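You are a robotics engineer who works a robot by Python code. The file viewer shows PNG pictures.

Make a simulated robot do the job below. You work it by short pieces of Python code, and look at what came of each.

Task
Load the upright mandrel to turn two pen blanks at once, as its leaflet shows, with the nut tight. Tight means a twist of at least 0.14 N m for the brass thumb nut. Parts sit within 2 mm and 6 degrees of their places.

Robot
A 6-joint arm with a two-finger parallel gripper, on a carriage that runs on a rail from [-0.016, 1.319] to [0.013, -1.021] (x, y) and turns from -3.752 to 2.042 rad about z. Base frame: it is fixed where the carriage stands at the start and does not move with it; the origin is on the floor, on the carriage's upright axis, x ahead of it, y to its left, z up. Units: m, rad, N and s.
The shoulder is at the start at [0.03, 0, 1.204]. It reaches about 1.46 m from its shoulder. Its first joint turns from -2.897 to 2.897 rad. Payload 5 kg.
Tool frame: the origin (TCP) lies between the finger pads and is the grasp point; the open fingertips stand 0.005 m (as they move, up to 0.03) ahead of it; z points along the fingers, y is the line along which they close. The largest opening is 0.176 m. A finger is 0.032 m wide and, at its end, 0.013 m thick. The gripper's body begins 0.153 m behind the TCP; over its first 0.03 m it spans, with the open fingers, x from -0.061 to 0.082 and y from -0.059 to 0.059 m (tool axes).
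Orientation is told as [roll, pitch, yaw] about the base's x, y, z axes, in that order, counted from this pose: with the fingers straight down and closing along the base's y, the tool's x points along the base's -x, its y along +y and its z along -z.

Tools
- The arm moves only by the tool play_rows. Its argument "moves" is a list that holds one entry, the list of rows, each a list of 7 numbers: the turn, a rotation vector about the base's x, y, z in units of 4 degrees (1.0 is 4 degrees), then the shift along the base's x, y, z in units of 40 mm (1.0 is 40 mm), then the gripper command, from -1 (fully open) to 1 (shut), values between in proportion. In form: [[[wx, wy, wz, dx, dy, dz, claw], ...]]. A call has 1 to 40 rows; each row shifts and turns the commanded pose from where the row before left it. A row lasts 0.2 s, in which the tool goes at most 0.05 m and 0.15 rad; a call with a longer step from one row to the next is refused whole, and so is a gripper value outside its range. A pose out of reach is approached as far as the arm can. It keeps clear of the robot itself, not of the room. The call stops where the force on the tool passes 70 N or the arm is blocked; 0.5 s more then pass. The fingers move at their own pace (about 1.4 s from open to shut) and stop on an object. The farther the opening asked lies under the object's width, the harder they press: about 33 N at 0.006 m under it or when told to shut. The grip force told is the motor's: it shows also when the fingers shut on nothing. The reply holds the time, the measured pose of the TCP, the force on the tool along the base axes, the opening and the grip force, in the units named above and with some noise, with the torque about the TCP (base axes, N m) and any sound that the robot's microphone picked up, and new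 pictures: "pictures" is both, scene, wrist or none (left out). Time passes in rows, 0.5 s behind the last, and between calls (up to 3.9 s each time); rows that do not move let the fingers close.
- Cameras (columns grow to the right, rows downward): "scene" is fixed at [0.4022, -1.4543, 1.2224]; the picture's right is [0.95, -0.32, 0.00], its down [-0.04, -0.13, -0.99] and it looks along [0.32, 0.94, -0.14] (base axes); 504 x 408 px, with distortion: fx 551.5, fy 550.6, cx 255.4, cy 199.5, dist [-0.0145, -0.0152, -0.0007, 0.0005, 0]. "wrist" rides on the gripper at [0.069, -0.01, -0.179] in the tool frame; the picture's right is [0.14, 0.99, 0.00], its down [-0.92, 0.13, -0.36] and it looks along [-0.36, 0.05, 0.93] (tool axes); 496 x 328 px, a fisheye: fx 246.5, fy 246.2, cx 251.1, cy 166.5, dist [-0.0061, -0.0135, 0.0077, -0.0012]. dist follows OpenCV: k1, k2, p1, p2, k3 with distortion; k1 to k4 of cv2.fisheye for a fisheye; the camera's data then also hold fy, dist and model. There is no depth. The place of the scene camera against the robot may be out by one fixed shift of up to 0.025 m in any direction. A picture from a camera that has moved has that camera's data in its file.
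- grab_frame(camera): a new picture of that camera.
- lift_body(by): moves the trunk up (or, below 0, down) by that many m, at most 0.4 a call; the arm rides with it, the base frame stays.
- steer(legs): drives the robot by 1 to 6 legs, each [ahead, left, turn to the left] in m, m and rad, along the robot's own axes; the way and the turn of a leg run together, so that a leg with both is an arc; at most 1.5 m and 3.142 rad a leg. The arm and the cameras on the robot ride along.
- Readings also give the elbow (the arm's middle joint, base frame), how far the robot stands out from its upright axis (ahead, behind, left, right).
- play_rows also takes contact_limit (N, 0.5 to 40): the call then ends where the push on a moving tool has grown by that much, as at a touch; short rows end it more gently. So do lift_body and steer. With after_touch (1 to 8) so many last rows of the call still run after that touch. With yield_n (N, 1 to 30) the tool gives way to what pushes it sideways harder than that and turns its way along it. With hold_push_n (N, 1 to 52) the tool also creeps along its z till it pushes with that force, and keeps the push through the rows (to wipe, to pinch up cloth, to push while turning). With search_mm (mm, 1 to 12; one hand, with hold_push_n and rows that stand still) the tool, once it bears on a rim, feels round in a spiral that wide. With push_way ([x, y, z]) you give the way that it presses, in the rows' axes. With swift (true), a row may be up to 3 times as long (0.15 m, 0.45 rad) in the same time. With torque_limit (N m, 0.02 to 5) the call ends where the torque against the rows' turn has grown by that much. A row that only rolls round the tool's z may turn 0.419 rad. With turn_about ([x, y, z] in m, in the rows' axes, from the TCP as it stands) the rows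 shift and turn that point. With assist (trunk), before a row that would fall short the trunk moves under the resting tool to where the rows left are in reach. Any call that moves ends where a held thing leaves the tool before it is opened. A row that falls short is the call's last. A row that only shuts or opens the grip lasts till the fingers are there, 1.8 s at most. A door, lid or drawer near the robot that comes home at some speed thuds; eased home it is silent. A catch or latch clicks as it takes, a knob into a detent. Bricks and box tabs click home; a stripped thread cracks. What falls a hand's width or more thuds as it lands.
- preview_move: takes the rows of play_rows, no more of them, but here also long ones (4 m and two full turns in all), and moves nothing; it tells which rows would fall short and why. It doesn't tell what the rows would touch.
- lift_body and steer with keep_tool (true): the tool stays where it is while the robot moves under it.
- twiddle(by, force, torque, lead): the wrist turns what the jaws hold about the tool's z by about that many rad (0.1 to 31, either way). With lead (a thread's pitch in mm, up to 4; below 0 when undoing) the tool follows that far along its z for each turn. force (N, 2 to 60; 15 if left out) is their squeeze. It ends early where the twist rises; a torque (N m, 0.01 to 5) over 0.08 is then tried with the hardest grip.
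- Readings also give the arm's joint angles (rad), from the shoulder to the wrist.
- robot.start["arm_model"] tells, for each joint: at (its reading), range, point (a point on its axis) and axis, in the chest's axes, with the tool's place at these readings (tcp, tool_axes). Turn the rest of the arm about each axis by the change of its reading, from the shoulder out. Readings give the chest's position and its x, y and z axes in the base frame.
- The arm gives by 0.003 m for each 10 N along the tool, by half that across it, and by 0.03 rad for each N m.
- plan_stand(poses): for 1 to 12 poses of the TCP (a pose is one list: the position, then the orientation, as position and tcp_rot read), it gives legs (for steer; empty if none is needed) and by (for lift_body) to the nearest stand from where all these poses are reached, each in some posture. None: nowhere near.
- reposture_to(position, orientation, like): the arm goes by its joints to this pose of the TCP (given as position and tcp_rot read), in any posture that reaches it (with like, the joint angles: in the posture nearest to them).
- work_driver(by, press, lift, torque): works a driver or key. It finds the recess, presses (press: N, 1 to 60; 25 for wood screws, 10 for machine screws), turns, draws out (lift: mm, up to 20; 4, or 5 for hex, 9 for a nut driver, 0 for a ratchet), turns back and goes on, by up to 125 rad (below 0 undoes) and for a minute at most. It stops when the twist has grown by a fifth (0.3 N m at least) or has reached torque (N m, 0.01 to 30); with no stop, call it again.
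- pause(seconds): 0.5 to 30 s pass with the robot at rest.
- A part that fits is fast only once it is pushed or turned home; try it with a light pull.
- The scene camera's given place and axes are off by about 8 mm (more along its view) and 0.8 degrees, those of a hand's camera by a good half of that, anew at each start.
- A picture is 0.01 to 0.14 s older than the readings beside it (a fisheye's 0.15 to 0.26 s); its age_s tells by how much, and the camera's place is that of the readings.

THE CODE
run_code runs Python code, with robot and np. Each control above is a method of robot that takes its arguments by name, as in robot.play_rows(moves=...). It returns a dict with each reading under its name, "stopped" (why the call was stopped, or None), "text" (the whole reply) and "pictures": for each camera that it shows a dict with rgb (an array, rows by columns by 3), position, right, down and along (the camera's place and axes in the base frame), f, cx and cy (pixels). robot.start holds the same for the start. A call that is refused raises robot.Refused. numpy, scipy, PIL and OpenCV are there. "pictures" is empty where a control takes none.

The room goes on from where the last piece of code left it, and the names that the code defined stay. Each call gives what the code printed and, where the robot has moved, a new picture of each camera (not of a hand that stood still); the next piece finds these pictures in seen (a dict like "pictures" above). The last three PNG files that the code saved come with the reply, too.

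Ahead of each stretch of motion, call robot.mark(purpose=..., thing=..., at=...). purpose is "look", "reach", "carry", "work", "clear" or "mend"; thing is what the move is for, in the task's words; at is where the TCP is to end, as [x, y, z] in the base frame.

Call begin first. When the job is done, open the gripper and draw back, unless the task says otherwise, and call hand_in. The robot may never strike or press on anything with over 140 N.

Request:
begin()

```text
The code runs in /workdir/runs/start0.
t: 0.0
position: [0.291, -0.5672, 1.2171]
tcp_rot: [0.0, 0.0, 0.001]
ft_force: [0.4, 0.4, 1.0]
moment: [0.03, 0.0, 0.0]
width: 0.1761
grip_force: 0.1
joint angles: [1.141, 0.291, 0.0, 1.963, 0.0, 0.885, -1.141]
elbow: [0.1261, -0.2119, 1.813]
trunk travel left (down, up): [-0.171, 0.179]
robot x, y, heading: [-0.0011, -0.0013, -0.002]
stands out: [0.354, 0.247, 1.55, 1.253]
chest position: [-0.0005, -0.0003, 1.2032]
chest axes: [[1.0, 0.0, 0.0], [0.0, 1.0, 0.0], [0.0, 0.0, 1.0]]
at 0 s; pictures: scene, wrist
```

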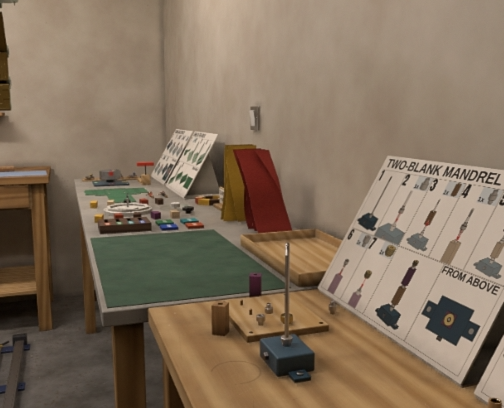

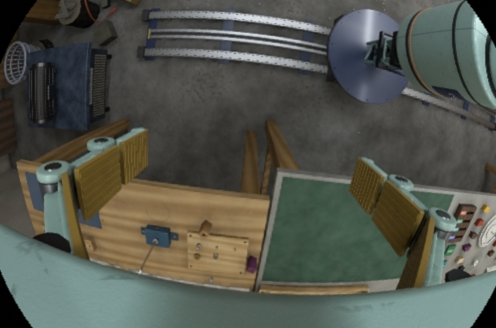

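```python
from PIL import Image
import cv2
s=robot.start
print(s.keys())
print(s['arm_model'])
for k,p in s['pictures'].items():
    print(k,{a:b for a,b in p.items() if a!='rgb'})
def crop(img,box,scale,name):
    im=Image.fromarray(img).crop(box)
    im=im.resize((int(im.width*scale),int(im.height*scale)),Image.BICUBIC); im.save(name)
sc=s['pictures']['scene']['rgb']
crop(sc,(310,140,504,400),5,'a.png')
crop(sc,(195,230,355,400),7,'b.png')
crop(s['pictures']['wrist']['rgb'],(70,180,290,300),6,'c.png')
```

```text
dict_keys(['stopped', 'text', 't', 'position', 'tcp_rot', 'ft_force', 'moment', 'width', 'grip_force', 'joint angles', 'elbow', 'trunk travel left (down, up)', 'robot x, y, heading', 'stands out', 'chest position', 'chest axes', 'pictures', 'arm_model'])
{'at': [1.14075, 0.29217, 0.0, 1.96384, -0.00017, 0.88558, -1.14075], 'range': [[-2.86234, 2.86234], [-1.46608, 2.05949], [0.0, 0.0], [0.03491, 2.56563], [-2.86234, 2.86234], [-2.00713, 2.00713], [-3.00197, 3.00197]], 'point': [[0.03, 0.0, -0.178], [0.03, 0.0, 0.0], [0.0534, -0.051, 0.1866], [0.126, -0.2092, 0.6091], [0.1865, -0.3411, 0.5487], [0.2897, -0.5662, 0.3463], [0.2897, -0.5662, 0.2763]], 'axis': [[0.0, 0.0, -1.0], [0.9089, 0.417, 0.0], [0.0, 0.0, 0.0], [0.9089, 0.417, 0.0], [0.3228, -0.7038, -0.6329], [0.9089, 0.417, -0.0001], [-0.0001, 0.0, -1.0]], 'slides': [False, False, False, False, False, False, False], 'tcp': [0.2897, -0.5662, 0.0133], 'tool_axes': [[-1.0, -0.0001, 0.0001], [-0.0001, 1.0, 0.0], [-0.0001, 0.0, -1.0]]}
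scene {'position': array([ 0.4022, -1.4543,  1.2224]), 'right': array([ 0.9478, -0.3189,  0.    ]), 'down': array([-0.0438, -0.1301, -0.9905]), 'along': array([ 0.3159,  0.9388, -0.1373]), 'f': 551.5, 'cx': 255.4, 'cy': 199.5, 'fy': 550.6, 'dist': array([-0.0145, -0.0152, -0.0007,  0.0005,  0.    ]), 'model': 'radial', 'age_s': 0.092}
wrist {'position': array([ 0.2204, -0.577 ,  1.3967]), 'right': array([-1.396e-01,  9.902e-01,  1.000e-04]), 'down': array([0.9232, 0.1301, 0.3616]), 'along': array([ 0.358 ,  0.0505, -0.9324]), 'f': 246.5, 'cx': 251.1, 'cy': 166.5, 'fy': 246.2, 'dist': array([-0.0061, -0.0135,  0.0077, -0.0012]), 'model': 'fisheye', 'age_s': 0.226}
at 0 s; pictures: a.png, b.png, c.png
```

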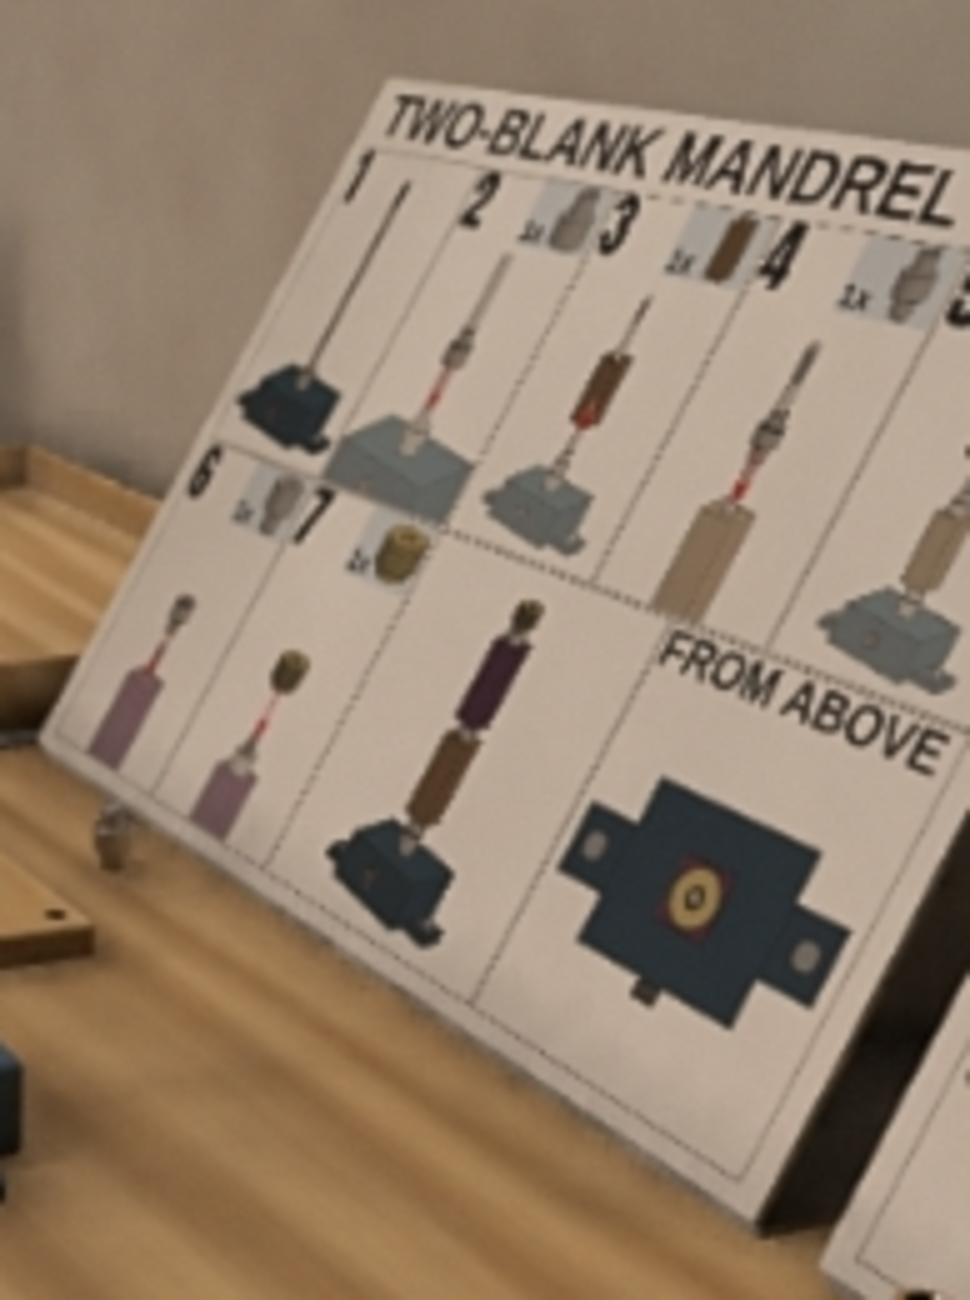

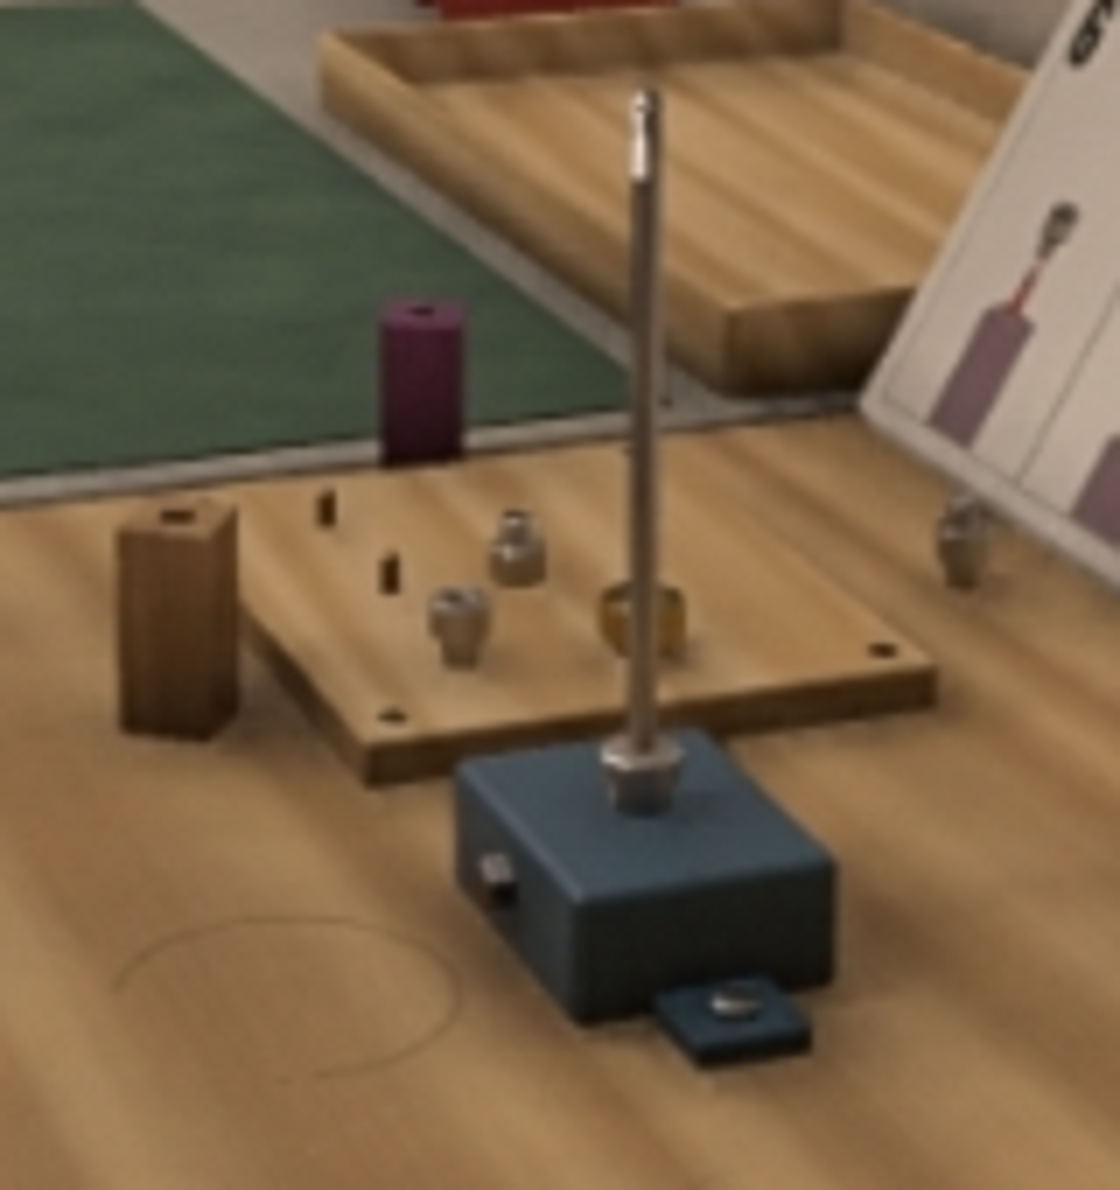

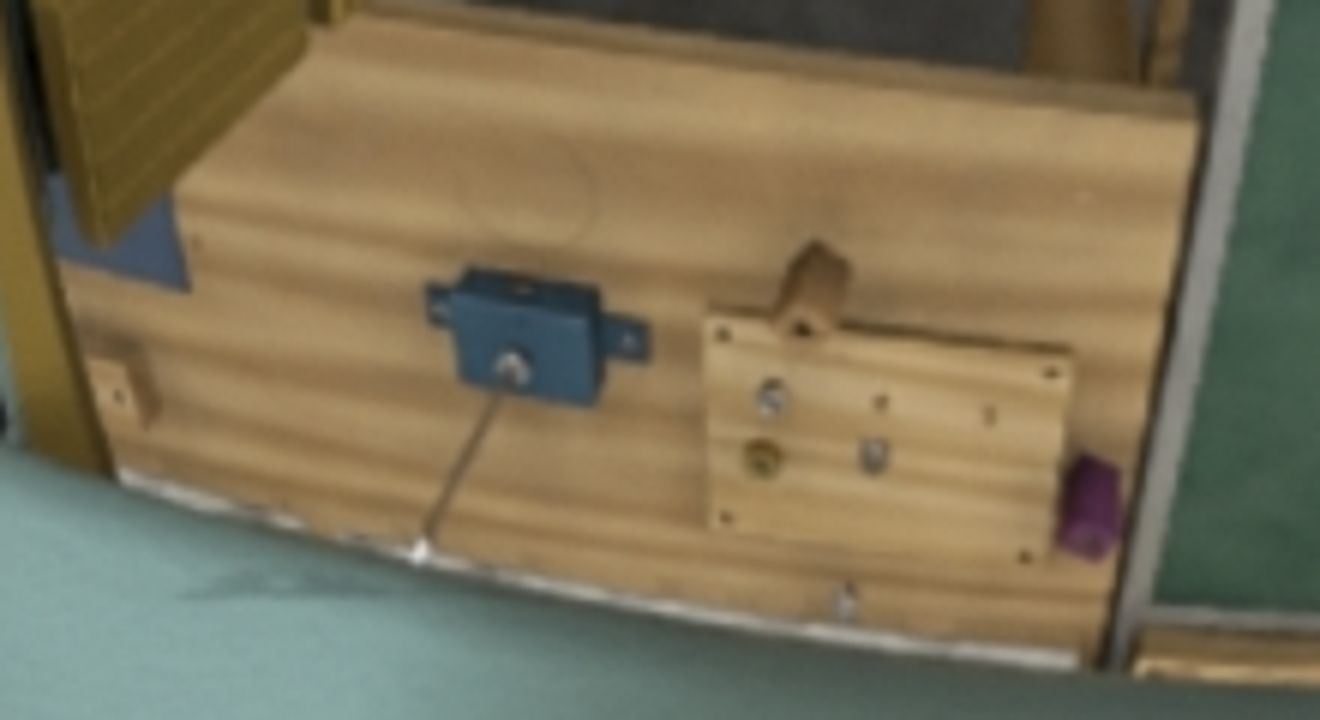

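```python
def avg(cam,n=10):
    ims=[];p=None
    for i in range(n):
        r=robot.grab_frame(camera=cam); p=r['pictures'][cam]; ims.append(p['rgb'].astype(float))
    p=dict(p); p['rgb']=np.clip(np.mean(ims,0),0,255).astype(np.uint8); p['flt']=np.mean(ims,0); return p
def KD(p): return np.array([[p['f'],0,p['cx']],[0,p['fy'],p['cy']],[0,0,1.]]),np.array(p['dist'],float)
def Rc(p): return np.array([p['right'],p['down'],p['along']]).T
def ray(p,uv):
    K,D=KD(p); a=np.array(uv,float).reshape(-1,1,2)
    n=(cv2.fisheye.undistortPoints(a,K,D) if p['model']=='fisheye' else cv2.undistortPoints(a,K,D)).reshape(-1,2)
    d=np.c_[n,np.ones(len(n))]@Rc(p).T; d/=np.linalg.norm(d,axis=1)[:,None]
    return d[0] if len(d)==1 else d
def proj(p,X):
    K,D=KD(p); X=np.array(X,float).reshape(-1,3); c=(X-p['position'])@Rc(p)
    if p['model']=='fisheye': u=cv2.fisheye.projectPoints(c.reshape(-1,1,3),np.zeros(3),np.zeros(3),K,D)[0]
    else: u=cv2.projectPoints(c.reshape(-1,1,3),np.zeros(3),np.zeros(3),K,D)[0]
    u=u.reshape(-1,2); return u[0] if len(u)==1 else u
def tri(obs):
    A=np.zeros((3,3));b=np.zeros(3)
    for p,uv in obs:
        d=ray(p,uv);M=np.eye(3)-np.outer(d,d);A+=M;b+=M@p['position']
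    X=np.linalg.solve(A,b); return X,[np.round(proj(p,X)-uv,1) for p,uv in obs]
def onz(p,uv,z):
    d=ray(p,uv); return p['position']+d*(z-p['position'][2])/d[2]
S0=avg('scene',16); W0=avg('wrist',16)
print(robot.grab_frame(camera='scene')['text'])
def sb(x,y): return (195+x/7-.5,230+y/7-.5)
def wc(x,y): return (70+x/6-.5,180+y/6-.5)
for n,a,b in [('tip',(647,92),(419,552)),('collar',(642,748),(511,370)),('brown',(177,516),(803,329)),('purple',(423,311),(1089,540)),('bA',(459,597),(771,400)),('bB',(517,517),(874,462)),('nut',(643,595),(762,461)),('mid',(962,540),(845,602)),('hole1',(393,716),(722,333)),('hole2',(882,650),(726,517)),('screw',(735,1000),(438,310))]:
    X,e=tri([(S0,sb(*a)),(W0,wc(*b))]); print(n,X.round(4),e)
crop(S0['rgb'],(310,140,504,400),5,'a.png')
crop(S0['rgb'],(205,265,345,345),9,'b.png')
crop(W0['rgb'],(0,100,300,300),4,'c.png')
```

```text
taken
tip [ 0.6629 -0.7748  1.0469] [array([-9. , 11.6]), array([-2.,  8.])]
collar [ 0.6651 -0.7749  0.9193] [array([-7.3,  7.6]), array([-0.9,  5.2])]
brown [ 0.6048 -0.641   0.9312] [array([-7.1,  6.4]), array([-0.8,  6. ])]
purple [ 0.7066 -0.5109  0.933 ] [array([-6.2,  6.7]), array([-0.8,  6. ])]
bA [ 0.6661 -0.6572  0.9095] [array([-7.2,  7.1]), array([-0.9,  5.8])]
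bB [ 0.6967 -0.61    0.9089] [array([-7.1,  7.4]), array([-0.9,  6.1])]
nut [ 0.7091 -0.6618  0.9056] [array([-7.2,  7.6]), array([-0.9,  5.8])]
mid [ 0.812  -0.6209  0.8938] [array([-5.9,  7.2]), array([-0.9,  5. ])]
hole1 [ 0.6428 -0.6821  0.8945] [array([-7.1,  6.6]), array([-0.7,  5.4])]
hole2 [ 0.7615 -0.6816  0.8935] [array([-6.4,  7.4]), array([-0.9,  5.1])]
screw [ 0.6649 -0.8225  0.888 ] [array([-7.9,  7.8]), array([-0.8,  5. ])]
at 0 s; pictures: a.png, b.png, c.png
```

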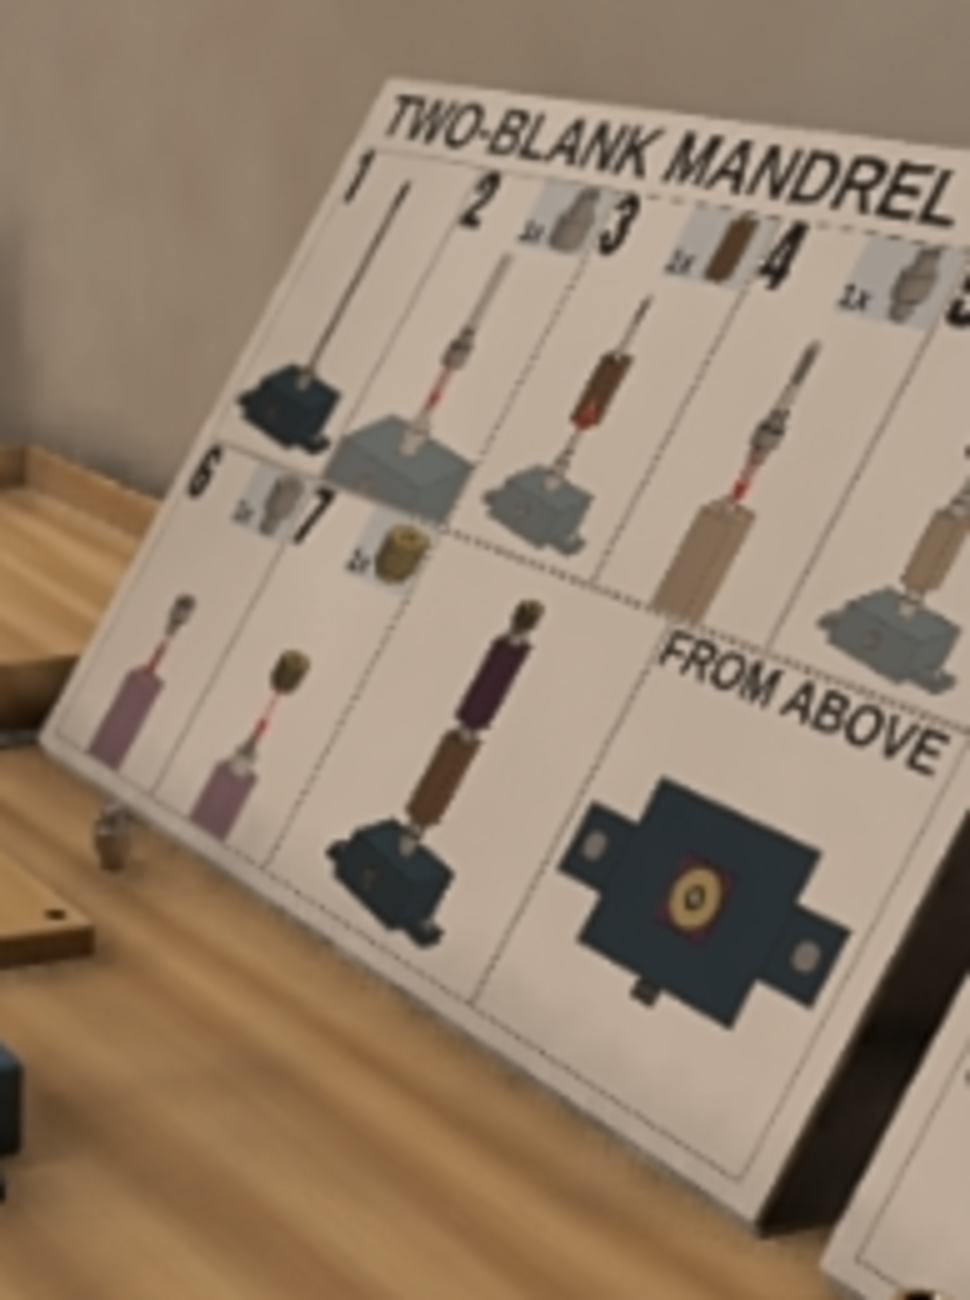

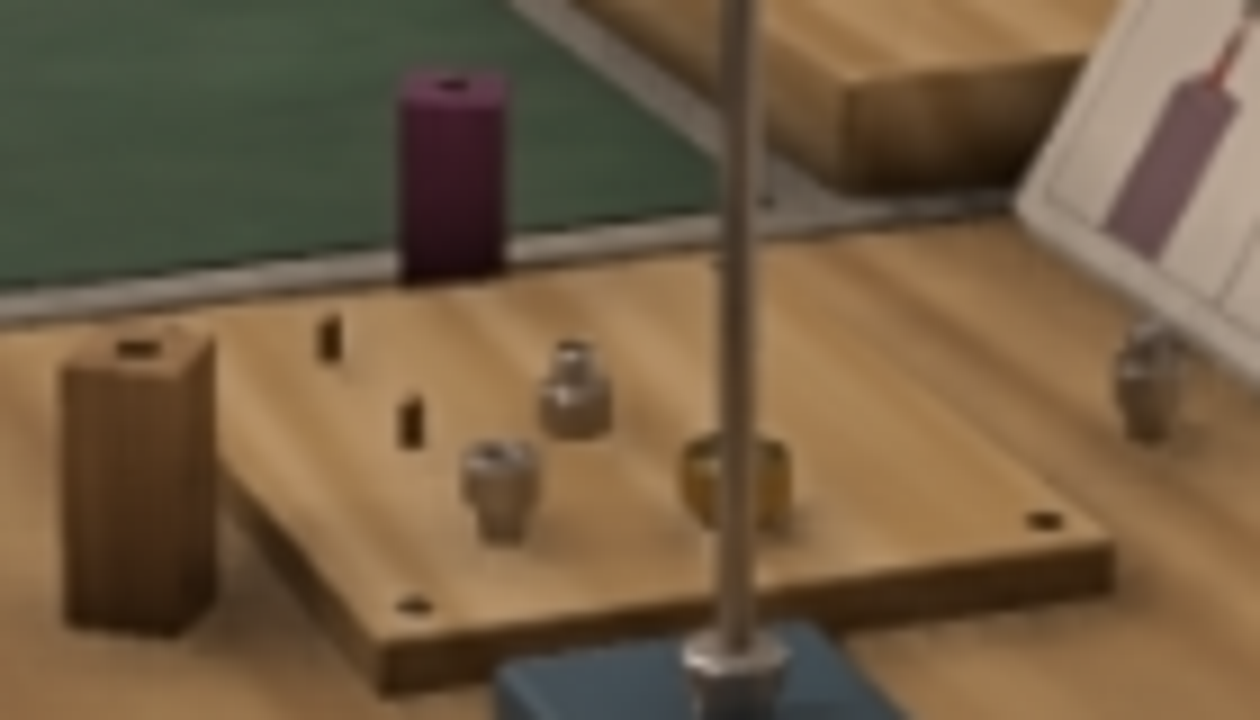

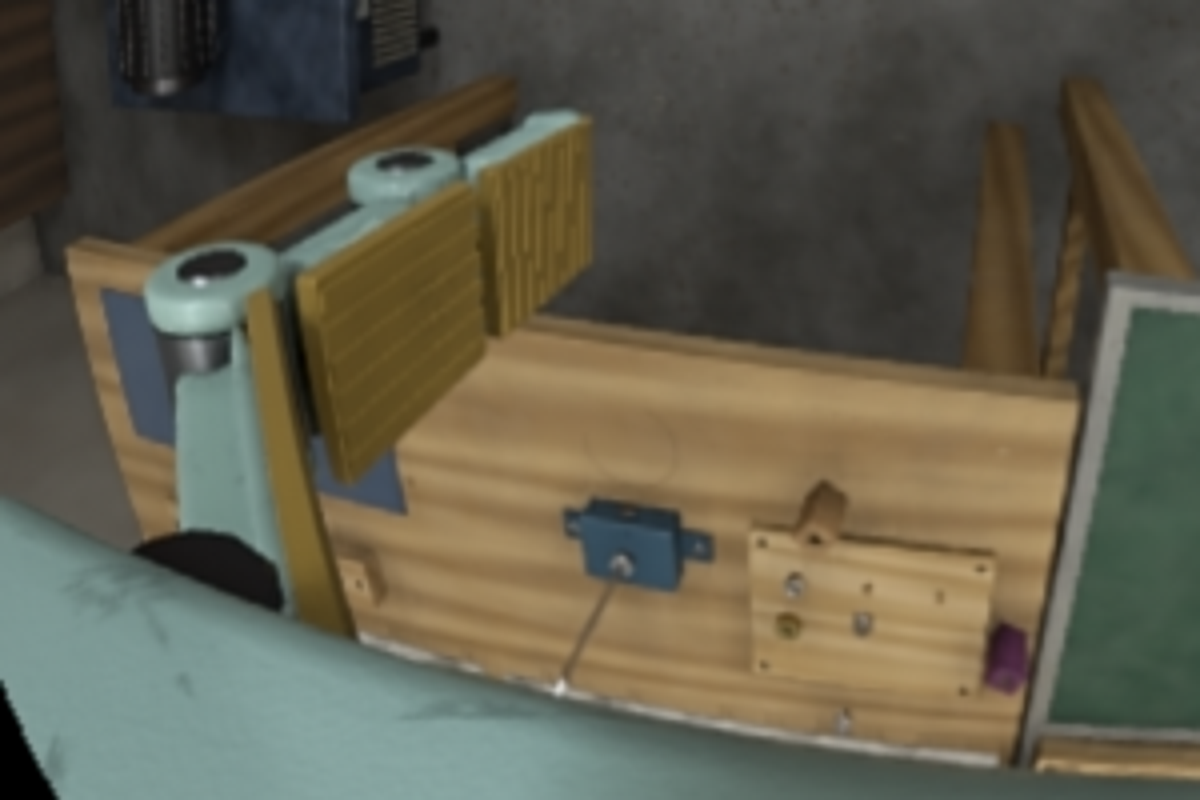

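```python
def sa(x,y): return (310+x/5-.5,140+y/5-.5)
# corners: TL, BL, BR and TR by line intersection
def inter(a,b,c,d):
    l=np.cross([*a,1],[*b,1]);m=np.cross([*c,1],[*d,1]);x=np.cross(l,m);return x[:2]/x[2]
TL=sa(386,78);BL=sa(38,742);BR=sa(757,1226);TR=inter(TL,sa(968,150),BR,sa(968,842))
H=cv2.getPerspectiveTransform(np.float32([TL,TR,BR,BL]),np.float32([[0,0],[1400,0],[1400,990],[0,990]]))
Image.fromarray(cv2.warpPerspective(S0['rgb'],H,(1400,990),flags=cv2.INTER_LANCZOS4)).save('a.png')
crop(S0['rgb'],(440,340,504,408),10,'b.png')
r=robot.grab_frame(camera='wrist'); print(r.keys())
print([robot.grab_frame(camera='wrist')['pictures']['wrist']['position'] for i in range(4)])
```

```text
dict_keys(['stopped', 'text', 'taken', 'pictures'])
[array([ 0.2204, -0.577 ,  1.3967]), array([ 0.2204, -0.577 ,  1.3967]), array([ 0.2204, -0.577 ,  1.3967]), array([ 0.2204, -0.577 ,  1.3967])]
at 0 s; pictures: a.png, b.png
```

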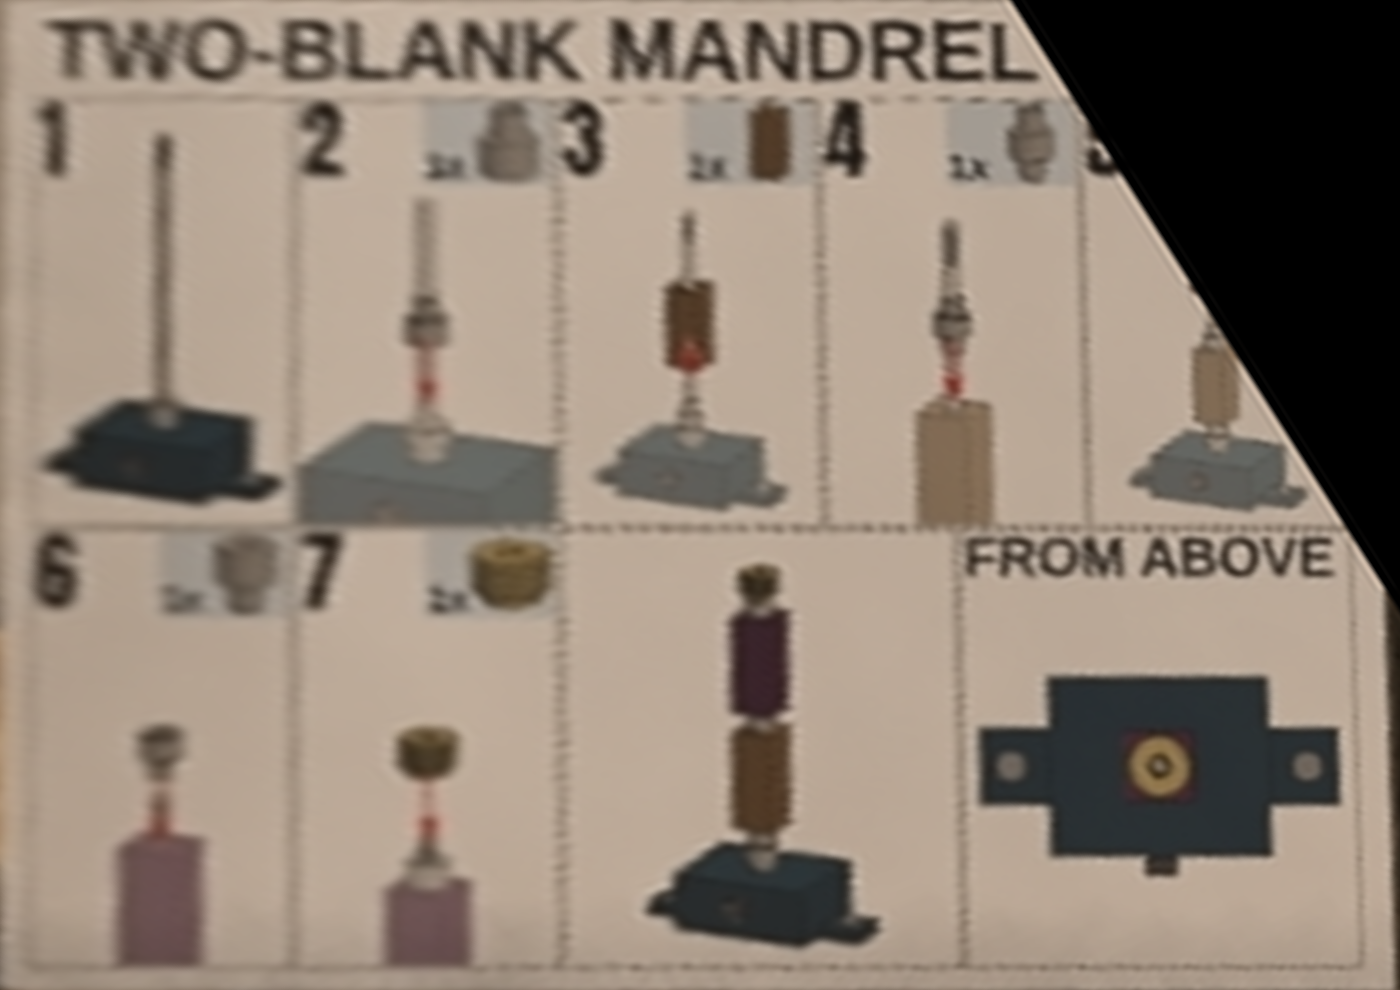

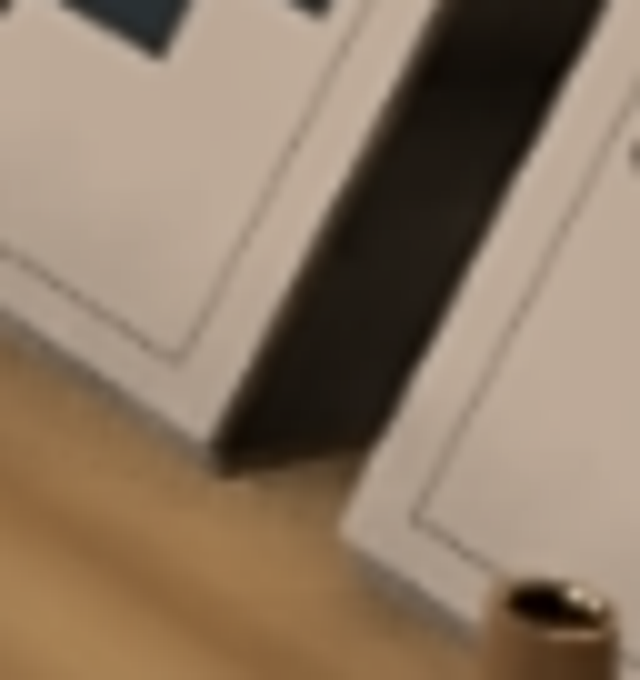

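```python
from scipy.spatial.transform import Rotation as Ro
from scipy.interpolate import PchipInterpolator
R0=np.diag([-1.,1,-1])
last=robot.start
cmd={'p':np.array(last['position'],float),'R':Ro.from_euler('xyz',last['tcp_rot']),'c':-1.0}
def claw(w): return float(np.clip(1-2*w/0.176,-1,1))
LOG=[]
def show(r):
    print({k:r.get(k) for k in ['t','stopped','position','tcp_rot','ft_force','moment','width','grip_force']})
def play(rows,verbose=True,**kw):
    global last
    r=robot.play_rows(moves=[[[float(x) for x in row] for row in rows]],**kw); last=r; LOG.append(r)
    for row in rows:
        cmd['p']=cmd['p']+np.array(row[3:6])*0.04; cmd['R']=Ro.from_rotvec(np.radians(4)*np.array(row[:3]))*cmd['R']; cmd['c']=row[6]
    if verbose: show(r); print('  cmd',cmd['p'].round(4),cmd['R'].as_euler('xyz').round(4))
    return r
def path_rows(pts,rot=None,w=None,step=0.035,rstep=0.12,blend=0.03,rspan=(0,1),wspan=(0,1),nmin=2):
    P=[cmd['p']]+[np.array(p,float) for p in pts]
    Q=[P[0]]
    for i in range(1,len(P)-1):
        a,b,c=P[i-1],P[i],P[i+1]
        la,lc=np.linalg.norm(a-b),np.linalg.norm(c-b)
        p0=b+(a-b)/la*min(blend,la*(0.5 if i>1 else 0.95));p2=b+(c-b)/lc*min(blend,lc*(0.5 if i<len(P)-2 else 0.95))
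        for t in np.linspace(0,1,12): Q.append((1-t)**2*p0+2*t*(1-t)*b+t*t*p2)
    Q.append(P[-1]);Q=np.array(Q)
    s=np.r_[0,np.cumsum(np.linalg.norm(np.diff(Q,axis=0),axis=1)+1e-12)];L=s[-1]
    rv=np.zeros(3) if rot is None else (Ro.from_euler('xyz',rot)*cmd['R'].inv()).as_rotvec()
    n=int(max(nmin,np.ceil(L/step*1.35),np.ceil(np.linalg.norm(rv)/rstep*1.35/(rspan[1]-rspan[0]))))
    t=(np.arange(n)+.5)/n; v=np.minimum(1,np.minimum(t,1-t)/0.25); u=np.r_[0,np.cumsum(v)]/v.sum()
    X=np.array([np.interp(u*L,s,Q[:,k]) for k in range(3)]).T
    ur=np.clip((u-rspan[0])/(rspan[1]-rspan[0]),0,1); uw=np.clip((u-wspan[0])/(wspan[1]-wspan[0]),0,1)
    c1=cmd['c'] if w is None else claw(w)
    return [[*(rv*(ur[i+1]-ur[i])/np.radians(4)),*((X[i+1]-X[i])/0.04),cmd['c']+(c1-cmd['c'])*uw[i+1]] for i in range(n)]
def go(pts,rot=None,w=None,kw={},**k):
    return play(path_rows(pts,rot,w,**k),**kw)
V=[dict(S=S0,W=W0,r=robot.start)]
def snap(n=10):
    v=dict(S=avg('scene',n),W=avg('wrist',n),r=last,cp=cmd['p'].copy(),cR=cmd['R']);V.append(v);print('view',len(V)-1);return v
robot.mark(purpose='reach',thing='first bushing (step up)',at=[0.69,-0.61,0.93])
go([[0.60,-0.60,1.14]],rot=[0,0,0],w=0.04)
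print(last['text'])
v=snap()
crop(v['W']['rgb'],(0,0,496,328),3,'a.png');crop(v['S']['rgb'],(0,0,504,408),2.5,'b.png')
```

```text
{'t': 3.3, 'stopped': None, 'position': [0.5981, -0.6001, 1.1419], 'tcp_rot': [-0.001, 0.0, 0.0], 'ft_force': [0.1, 0.5, -0.6], 'moment': [0.02, -0.02, 0.0], 'width': 0.0388, 'grip_force': 0.1}
  cmd [ 0.6  -0.6   1.14] [0. 0. 0.]
t: 3.3
position: [0.5981, -0.6001, 1.1419]
tcp_rot: [-0.001, 0.0, 0.0]
ft_force: [0.1, 0.5, -0.6]
moment: [0.02, -0.02, 0.0]
width: 0.0388
grip_force: 0.1
joint angles: [0.812, 0.62, 0.0, 1.562, -0.002, 0.958, -0.81]
elbow: [0.3142, -0.3013, 1.705]
joints allow a turn about the tool's z of: [3.84, -2.094]
trunk travel left (down, up): [-0.171, 0.179]
robot x, y, heading: [-0.0011, -0.0013, -0.002]
stands out: [0.667, 0.247, 1.55, 1.253]
chest position: [-0.0005, -0.0002, 1.2032]
chest axes: [[1.0, 0.0, 0.0001], [0.0, 1.0, 0.0], [-0.0001, 0.0, 1.0]]
view 1
at 3 s; pictures: scene, wrist, a.png, b.png
```

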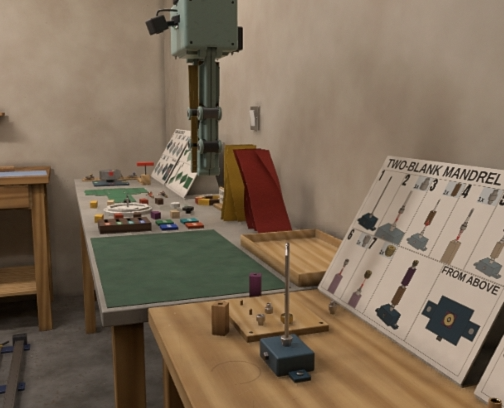

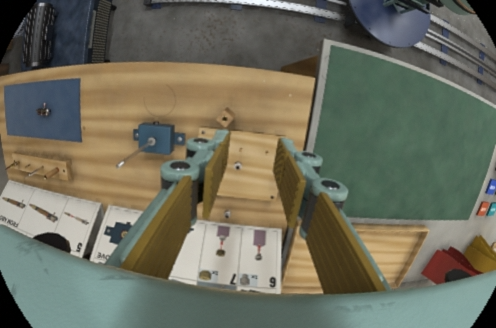

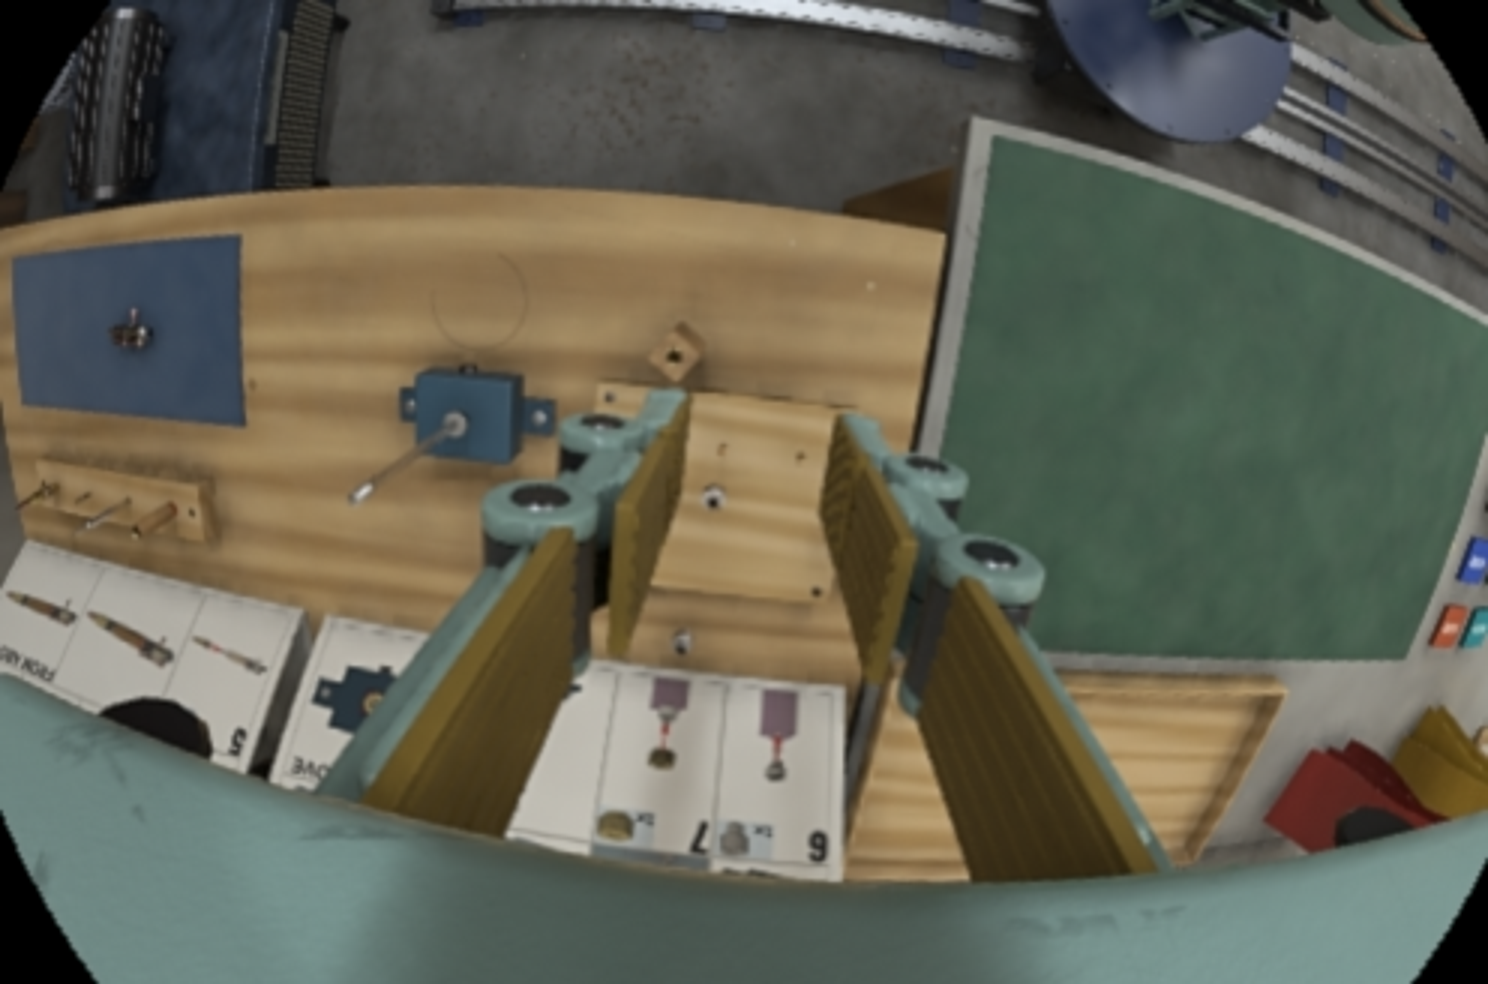

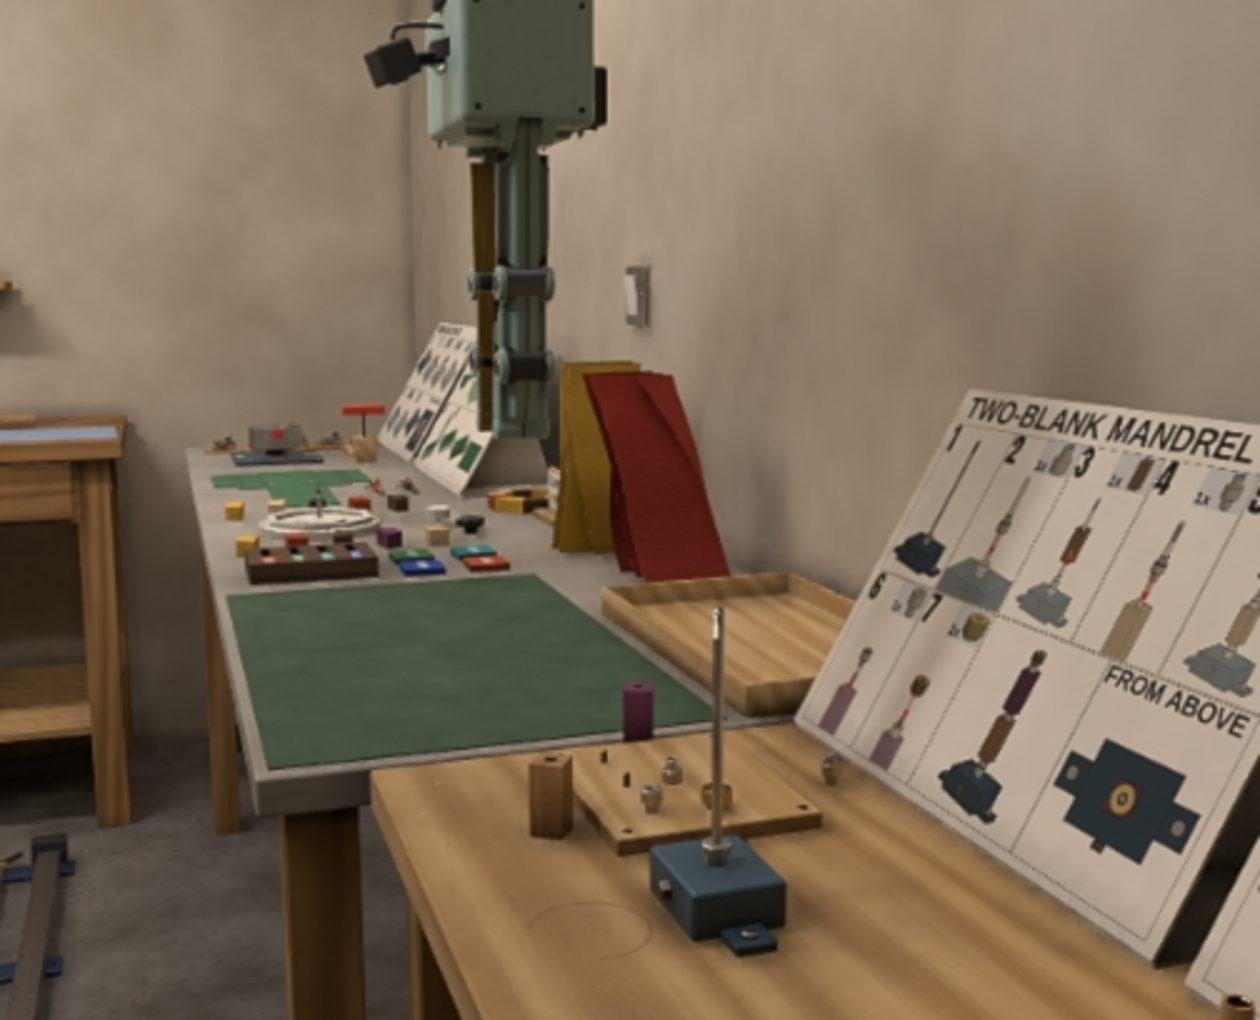

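```python
W1=V[1]['W'];S1=V[1]['S']
print({a:b for a,b in W1.items() if a not in('rgb','flt')})
def w3(x,y): return (x/3-.5,y/3-.5)
for n,a,b in [('tip',(353,499),(419,552)),('collar',(453,424),(511,370)),('brown',(674,356),(803,329)),('bB',(713,498),(874,462)),('mid',(683,643),(845,602)),('hole1',(609,397),(722,333)),('screw',(411,403),(438,310))]:
    X,e=tri([(W1,w3(*a)),(W0,wc(*b))]); print(n,X.round(4),e)
from PIL import ImageDraw
def gcrop(p,box,scale,name=None,marks=[],grid=10,gain=1.0,lines=[]):
    img=p['flt'] if 'flt' in p else p['rgb'].astype(float)
    x0,y0,x1,y1=box
    M=np.array([[scale,0,-x0*scale],[0,scale,-y0*scale]],float)  # pixel centre x0 -> 0
    o=cv2.warpAffine(img.astype(np.float32),M,(int((x1-x0)*scale),int((y1-y0)*scale)),flags=cv2.INTER_CUBIC)
    im=Image.fromarray(np.clip(o*gain,0,255).astype(np.uint8));d=ImageDraw.Draw(im)
    if grid:
        for x in range(int(np.ceil(x0/grid))*grid,int(x1),grid):
            d.line([((x-x0)*scale,0),((x-x0)*scale,8)],fill='yellow');d.text(((x-x0)*scale+2,8),str(x),fill='yellow')
        for y in range(int(np.ceil(y0/grid))*grid,int(y1),grid):
            d.line([(0,(y-y0)*scale),(8,(y-y0)*scale)],fill='yellow');d.text((10,(y-y0)*scale-4),str(y),fill='yellow')
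    for m in marks:
        x,y=(m[0]-x0)*scale,(m[1]-y0)*scale;d.line([(x-4,y),(x+4,y)],fill='red');d.line([(x,y-4),(x,y+4)],fill='red')
    for l in lines:
        d.line([((m[0]-x0)*scale,(m[1]-y0)*scale) for m in l],fill=(0,255,0))
    if name: im.save(name)
    return im
gcrop(W1,(100,90,360,230),6,'a.png')
gcrop(S1,(140,0,260,190),7,'b.png',gain=1.5)
gcrop(W0,(20,110,480,300),3.3,'c.png')
```

```text
{'position': array([ 0.5285, -0.6093,  1.3211]), 'right': array([-0.1354,  0.9908, -0.0023]), 'down': array([0.9239, 0.1271, 0.3609]), 'along': array([ 0.3579,  0.0467, -0.9326]), 'f': 246.5, 'cx': 251.1, 'cy': 166.5, 'fy': 246.2, 'dist': array([-0.0061, -0.0135,  0.0077, -0.0012]), 'model': 'fisheye', 'age_s': 0.227}
tip [ 0.6697 -0.7853  1.0175] [array([ 2.4, -0.4]), array([-1.5,  0.3])]
collar [ 0.665  -0.781   0.8982] [array([ 0.8, -0. ]), array([-0.5,  0. ])]
brown [ 0.6067 -0.6448  0.9048] [array([0.8, 0.1]), array([-0.5, -0.1])]
bB [ 0.6993 -0.6123  0.8807] [array([0.8, 0.2]), array([-0.6, -0.2])]
mid [ 0.8214 -0.6224  0.8637] [array([0.4, 0.1]), array([-0.3, -0.1])]
hole1 [ 0.6445 -0.6867  0.869 ] [array([0.6, 0.1]), array([-0.4, -0.1])]
screw [ 0.6639 -0.828   0.8667] [array([-0.1,  0. ]), array([ 0., -0.])]
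at 3 s; pictures: a.png, b.png, c.png
```

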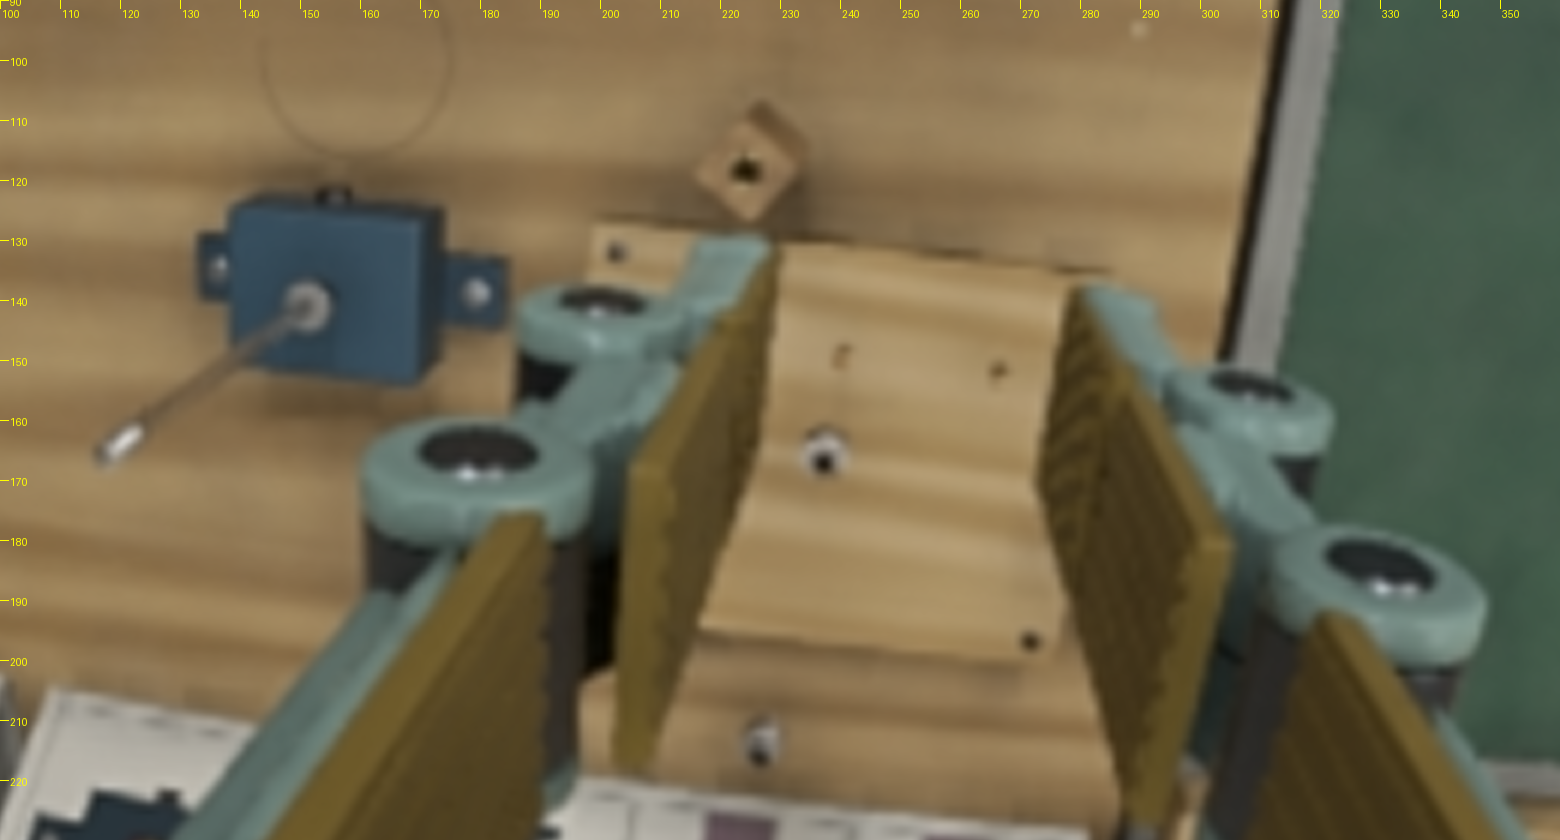

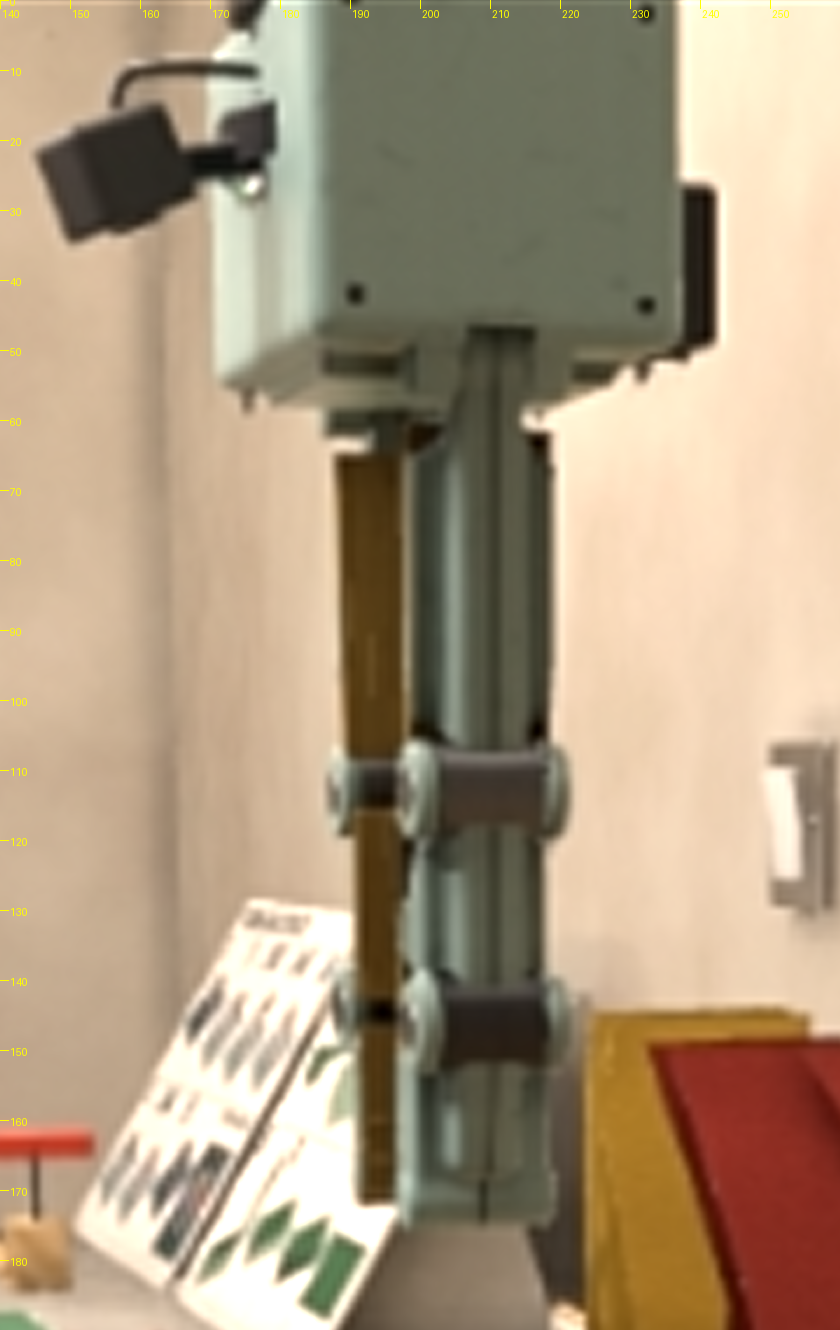

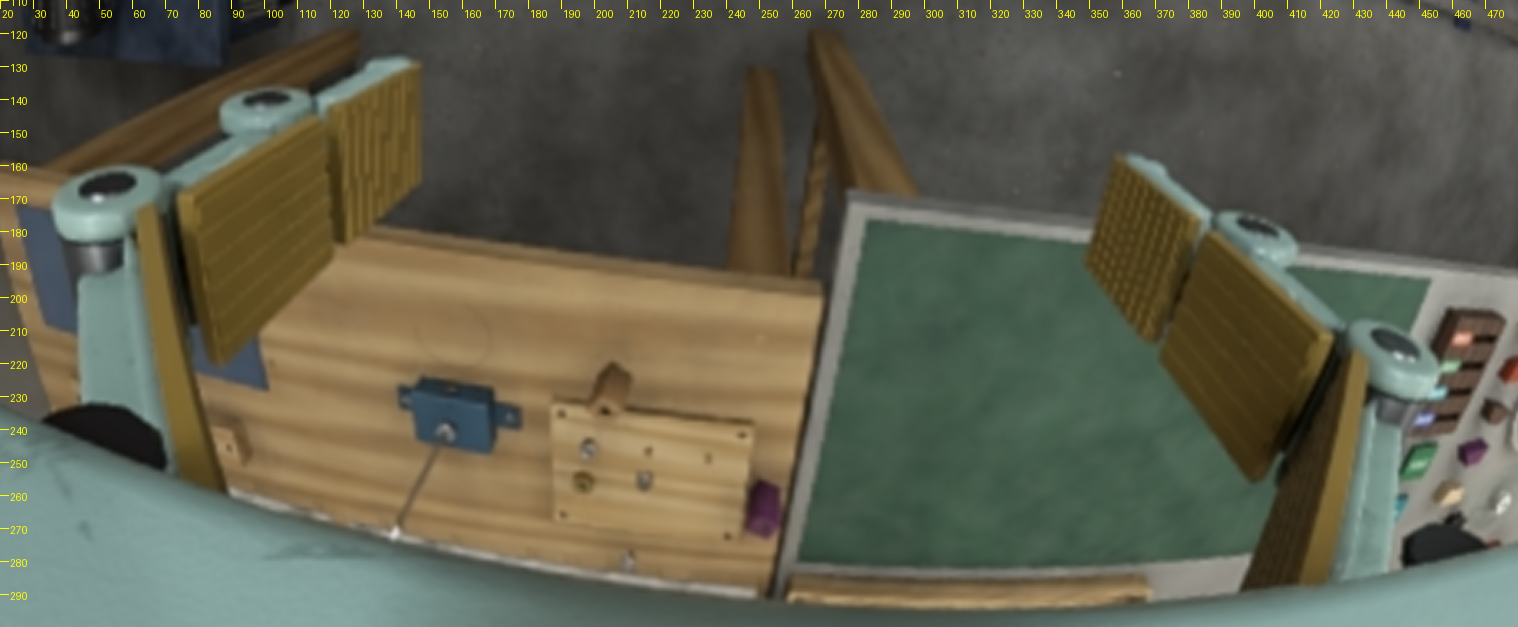

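```python
robot.mark(purpose='reach',thing='first bushing (step up)',at=[0.698,-0.612,0.90])
go([[0.69,-0.612,1.06],[0.697,-0.612,0.985]],rot=[0,0,0],w=0.04,blend=0.06,step=0.03)
print(last['joint angles'])
v=snap();W2=v['W'];S2=v['S']
print({a:b for a,b in W2.items() if a in('position','right','along')})
gcrop(W2,(0,0,496,328),3,'a.png',grid=20)
gcrop(S2,(195,130,355,390),5,'b.png',gain=1.3)
```

```text
{'t': 5.5, 'stopped': None, 'position': [0.6959, -0.61, 0.9851], 'tcp_rot': [0.0, 0.0, 0.0], 'ft_force': [-0.4, 0.5, -0.5], 'moment': [0.02, 0.03, -0.01], 'width': 0.0388, 'grip_force': 0.1}
  cmd [ 0.697 -0.612  0.985] [ 0.  0. -0.]
[0.742, 0.857, 0.0, 1.436, 0.0, 0.848, -0.74]
view 2
{'position': array([ 0.627 , -0.6196,  1.1649]), 'right': array([-0.136 ,  0.9907, -0.0013]), 'along': array([ 0.3596,  0.0481, -0.9318])}
at 6 s; pictures: scene, wrist, a.png, b.png
```

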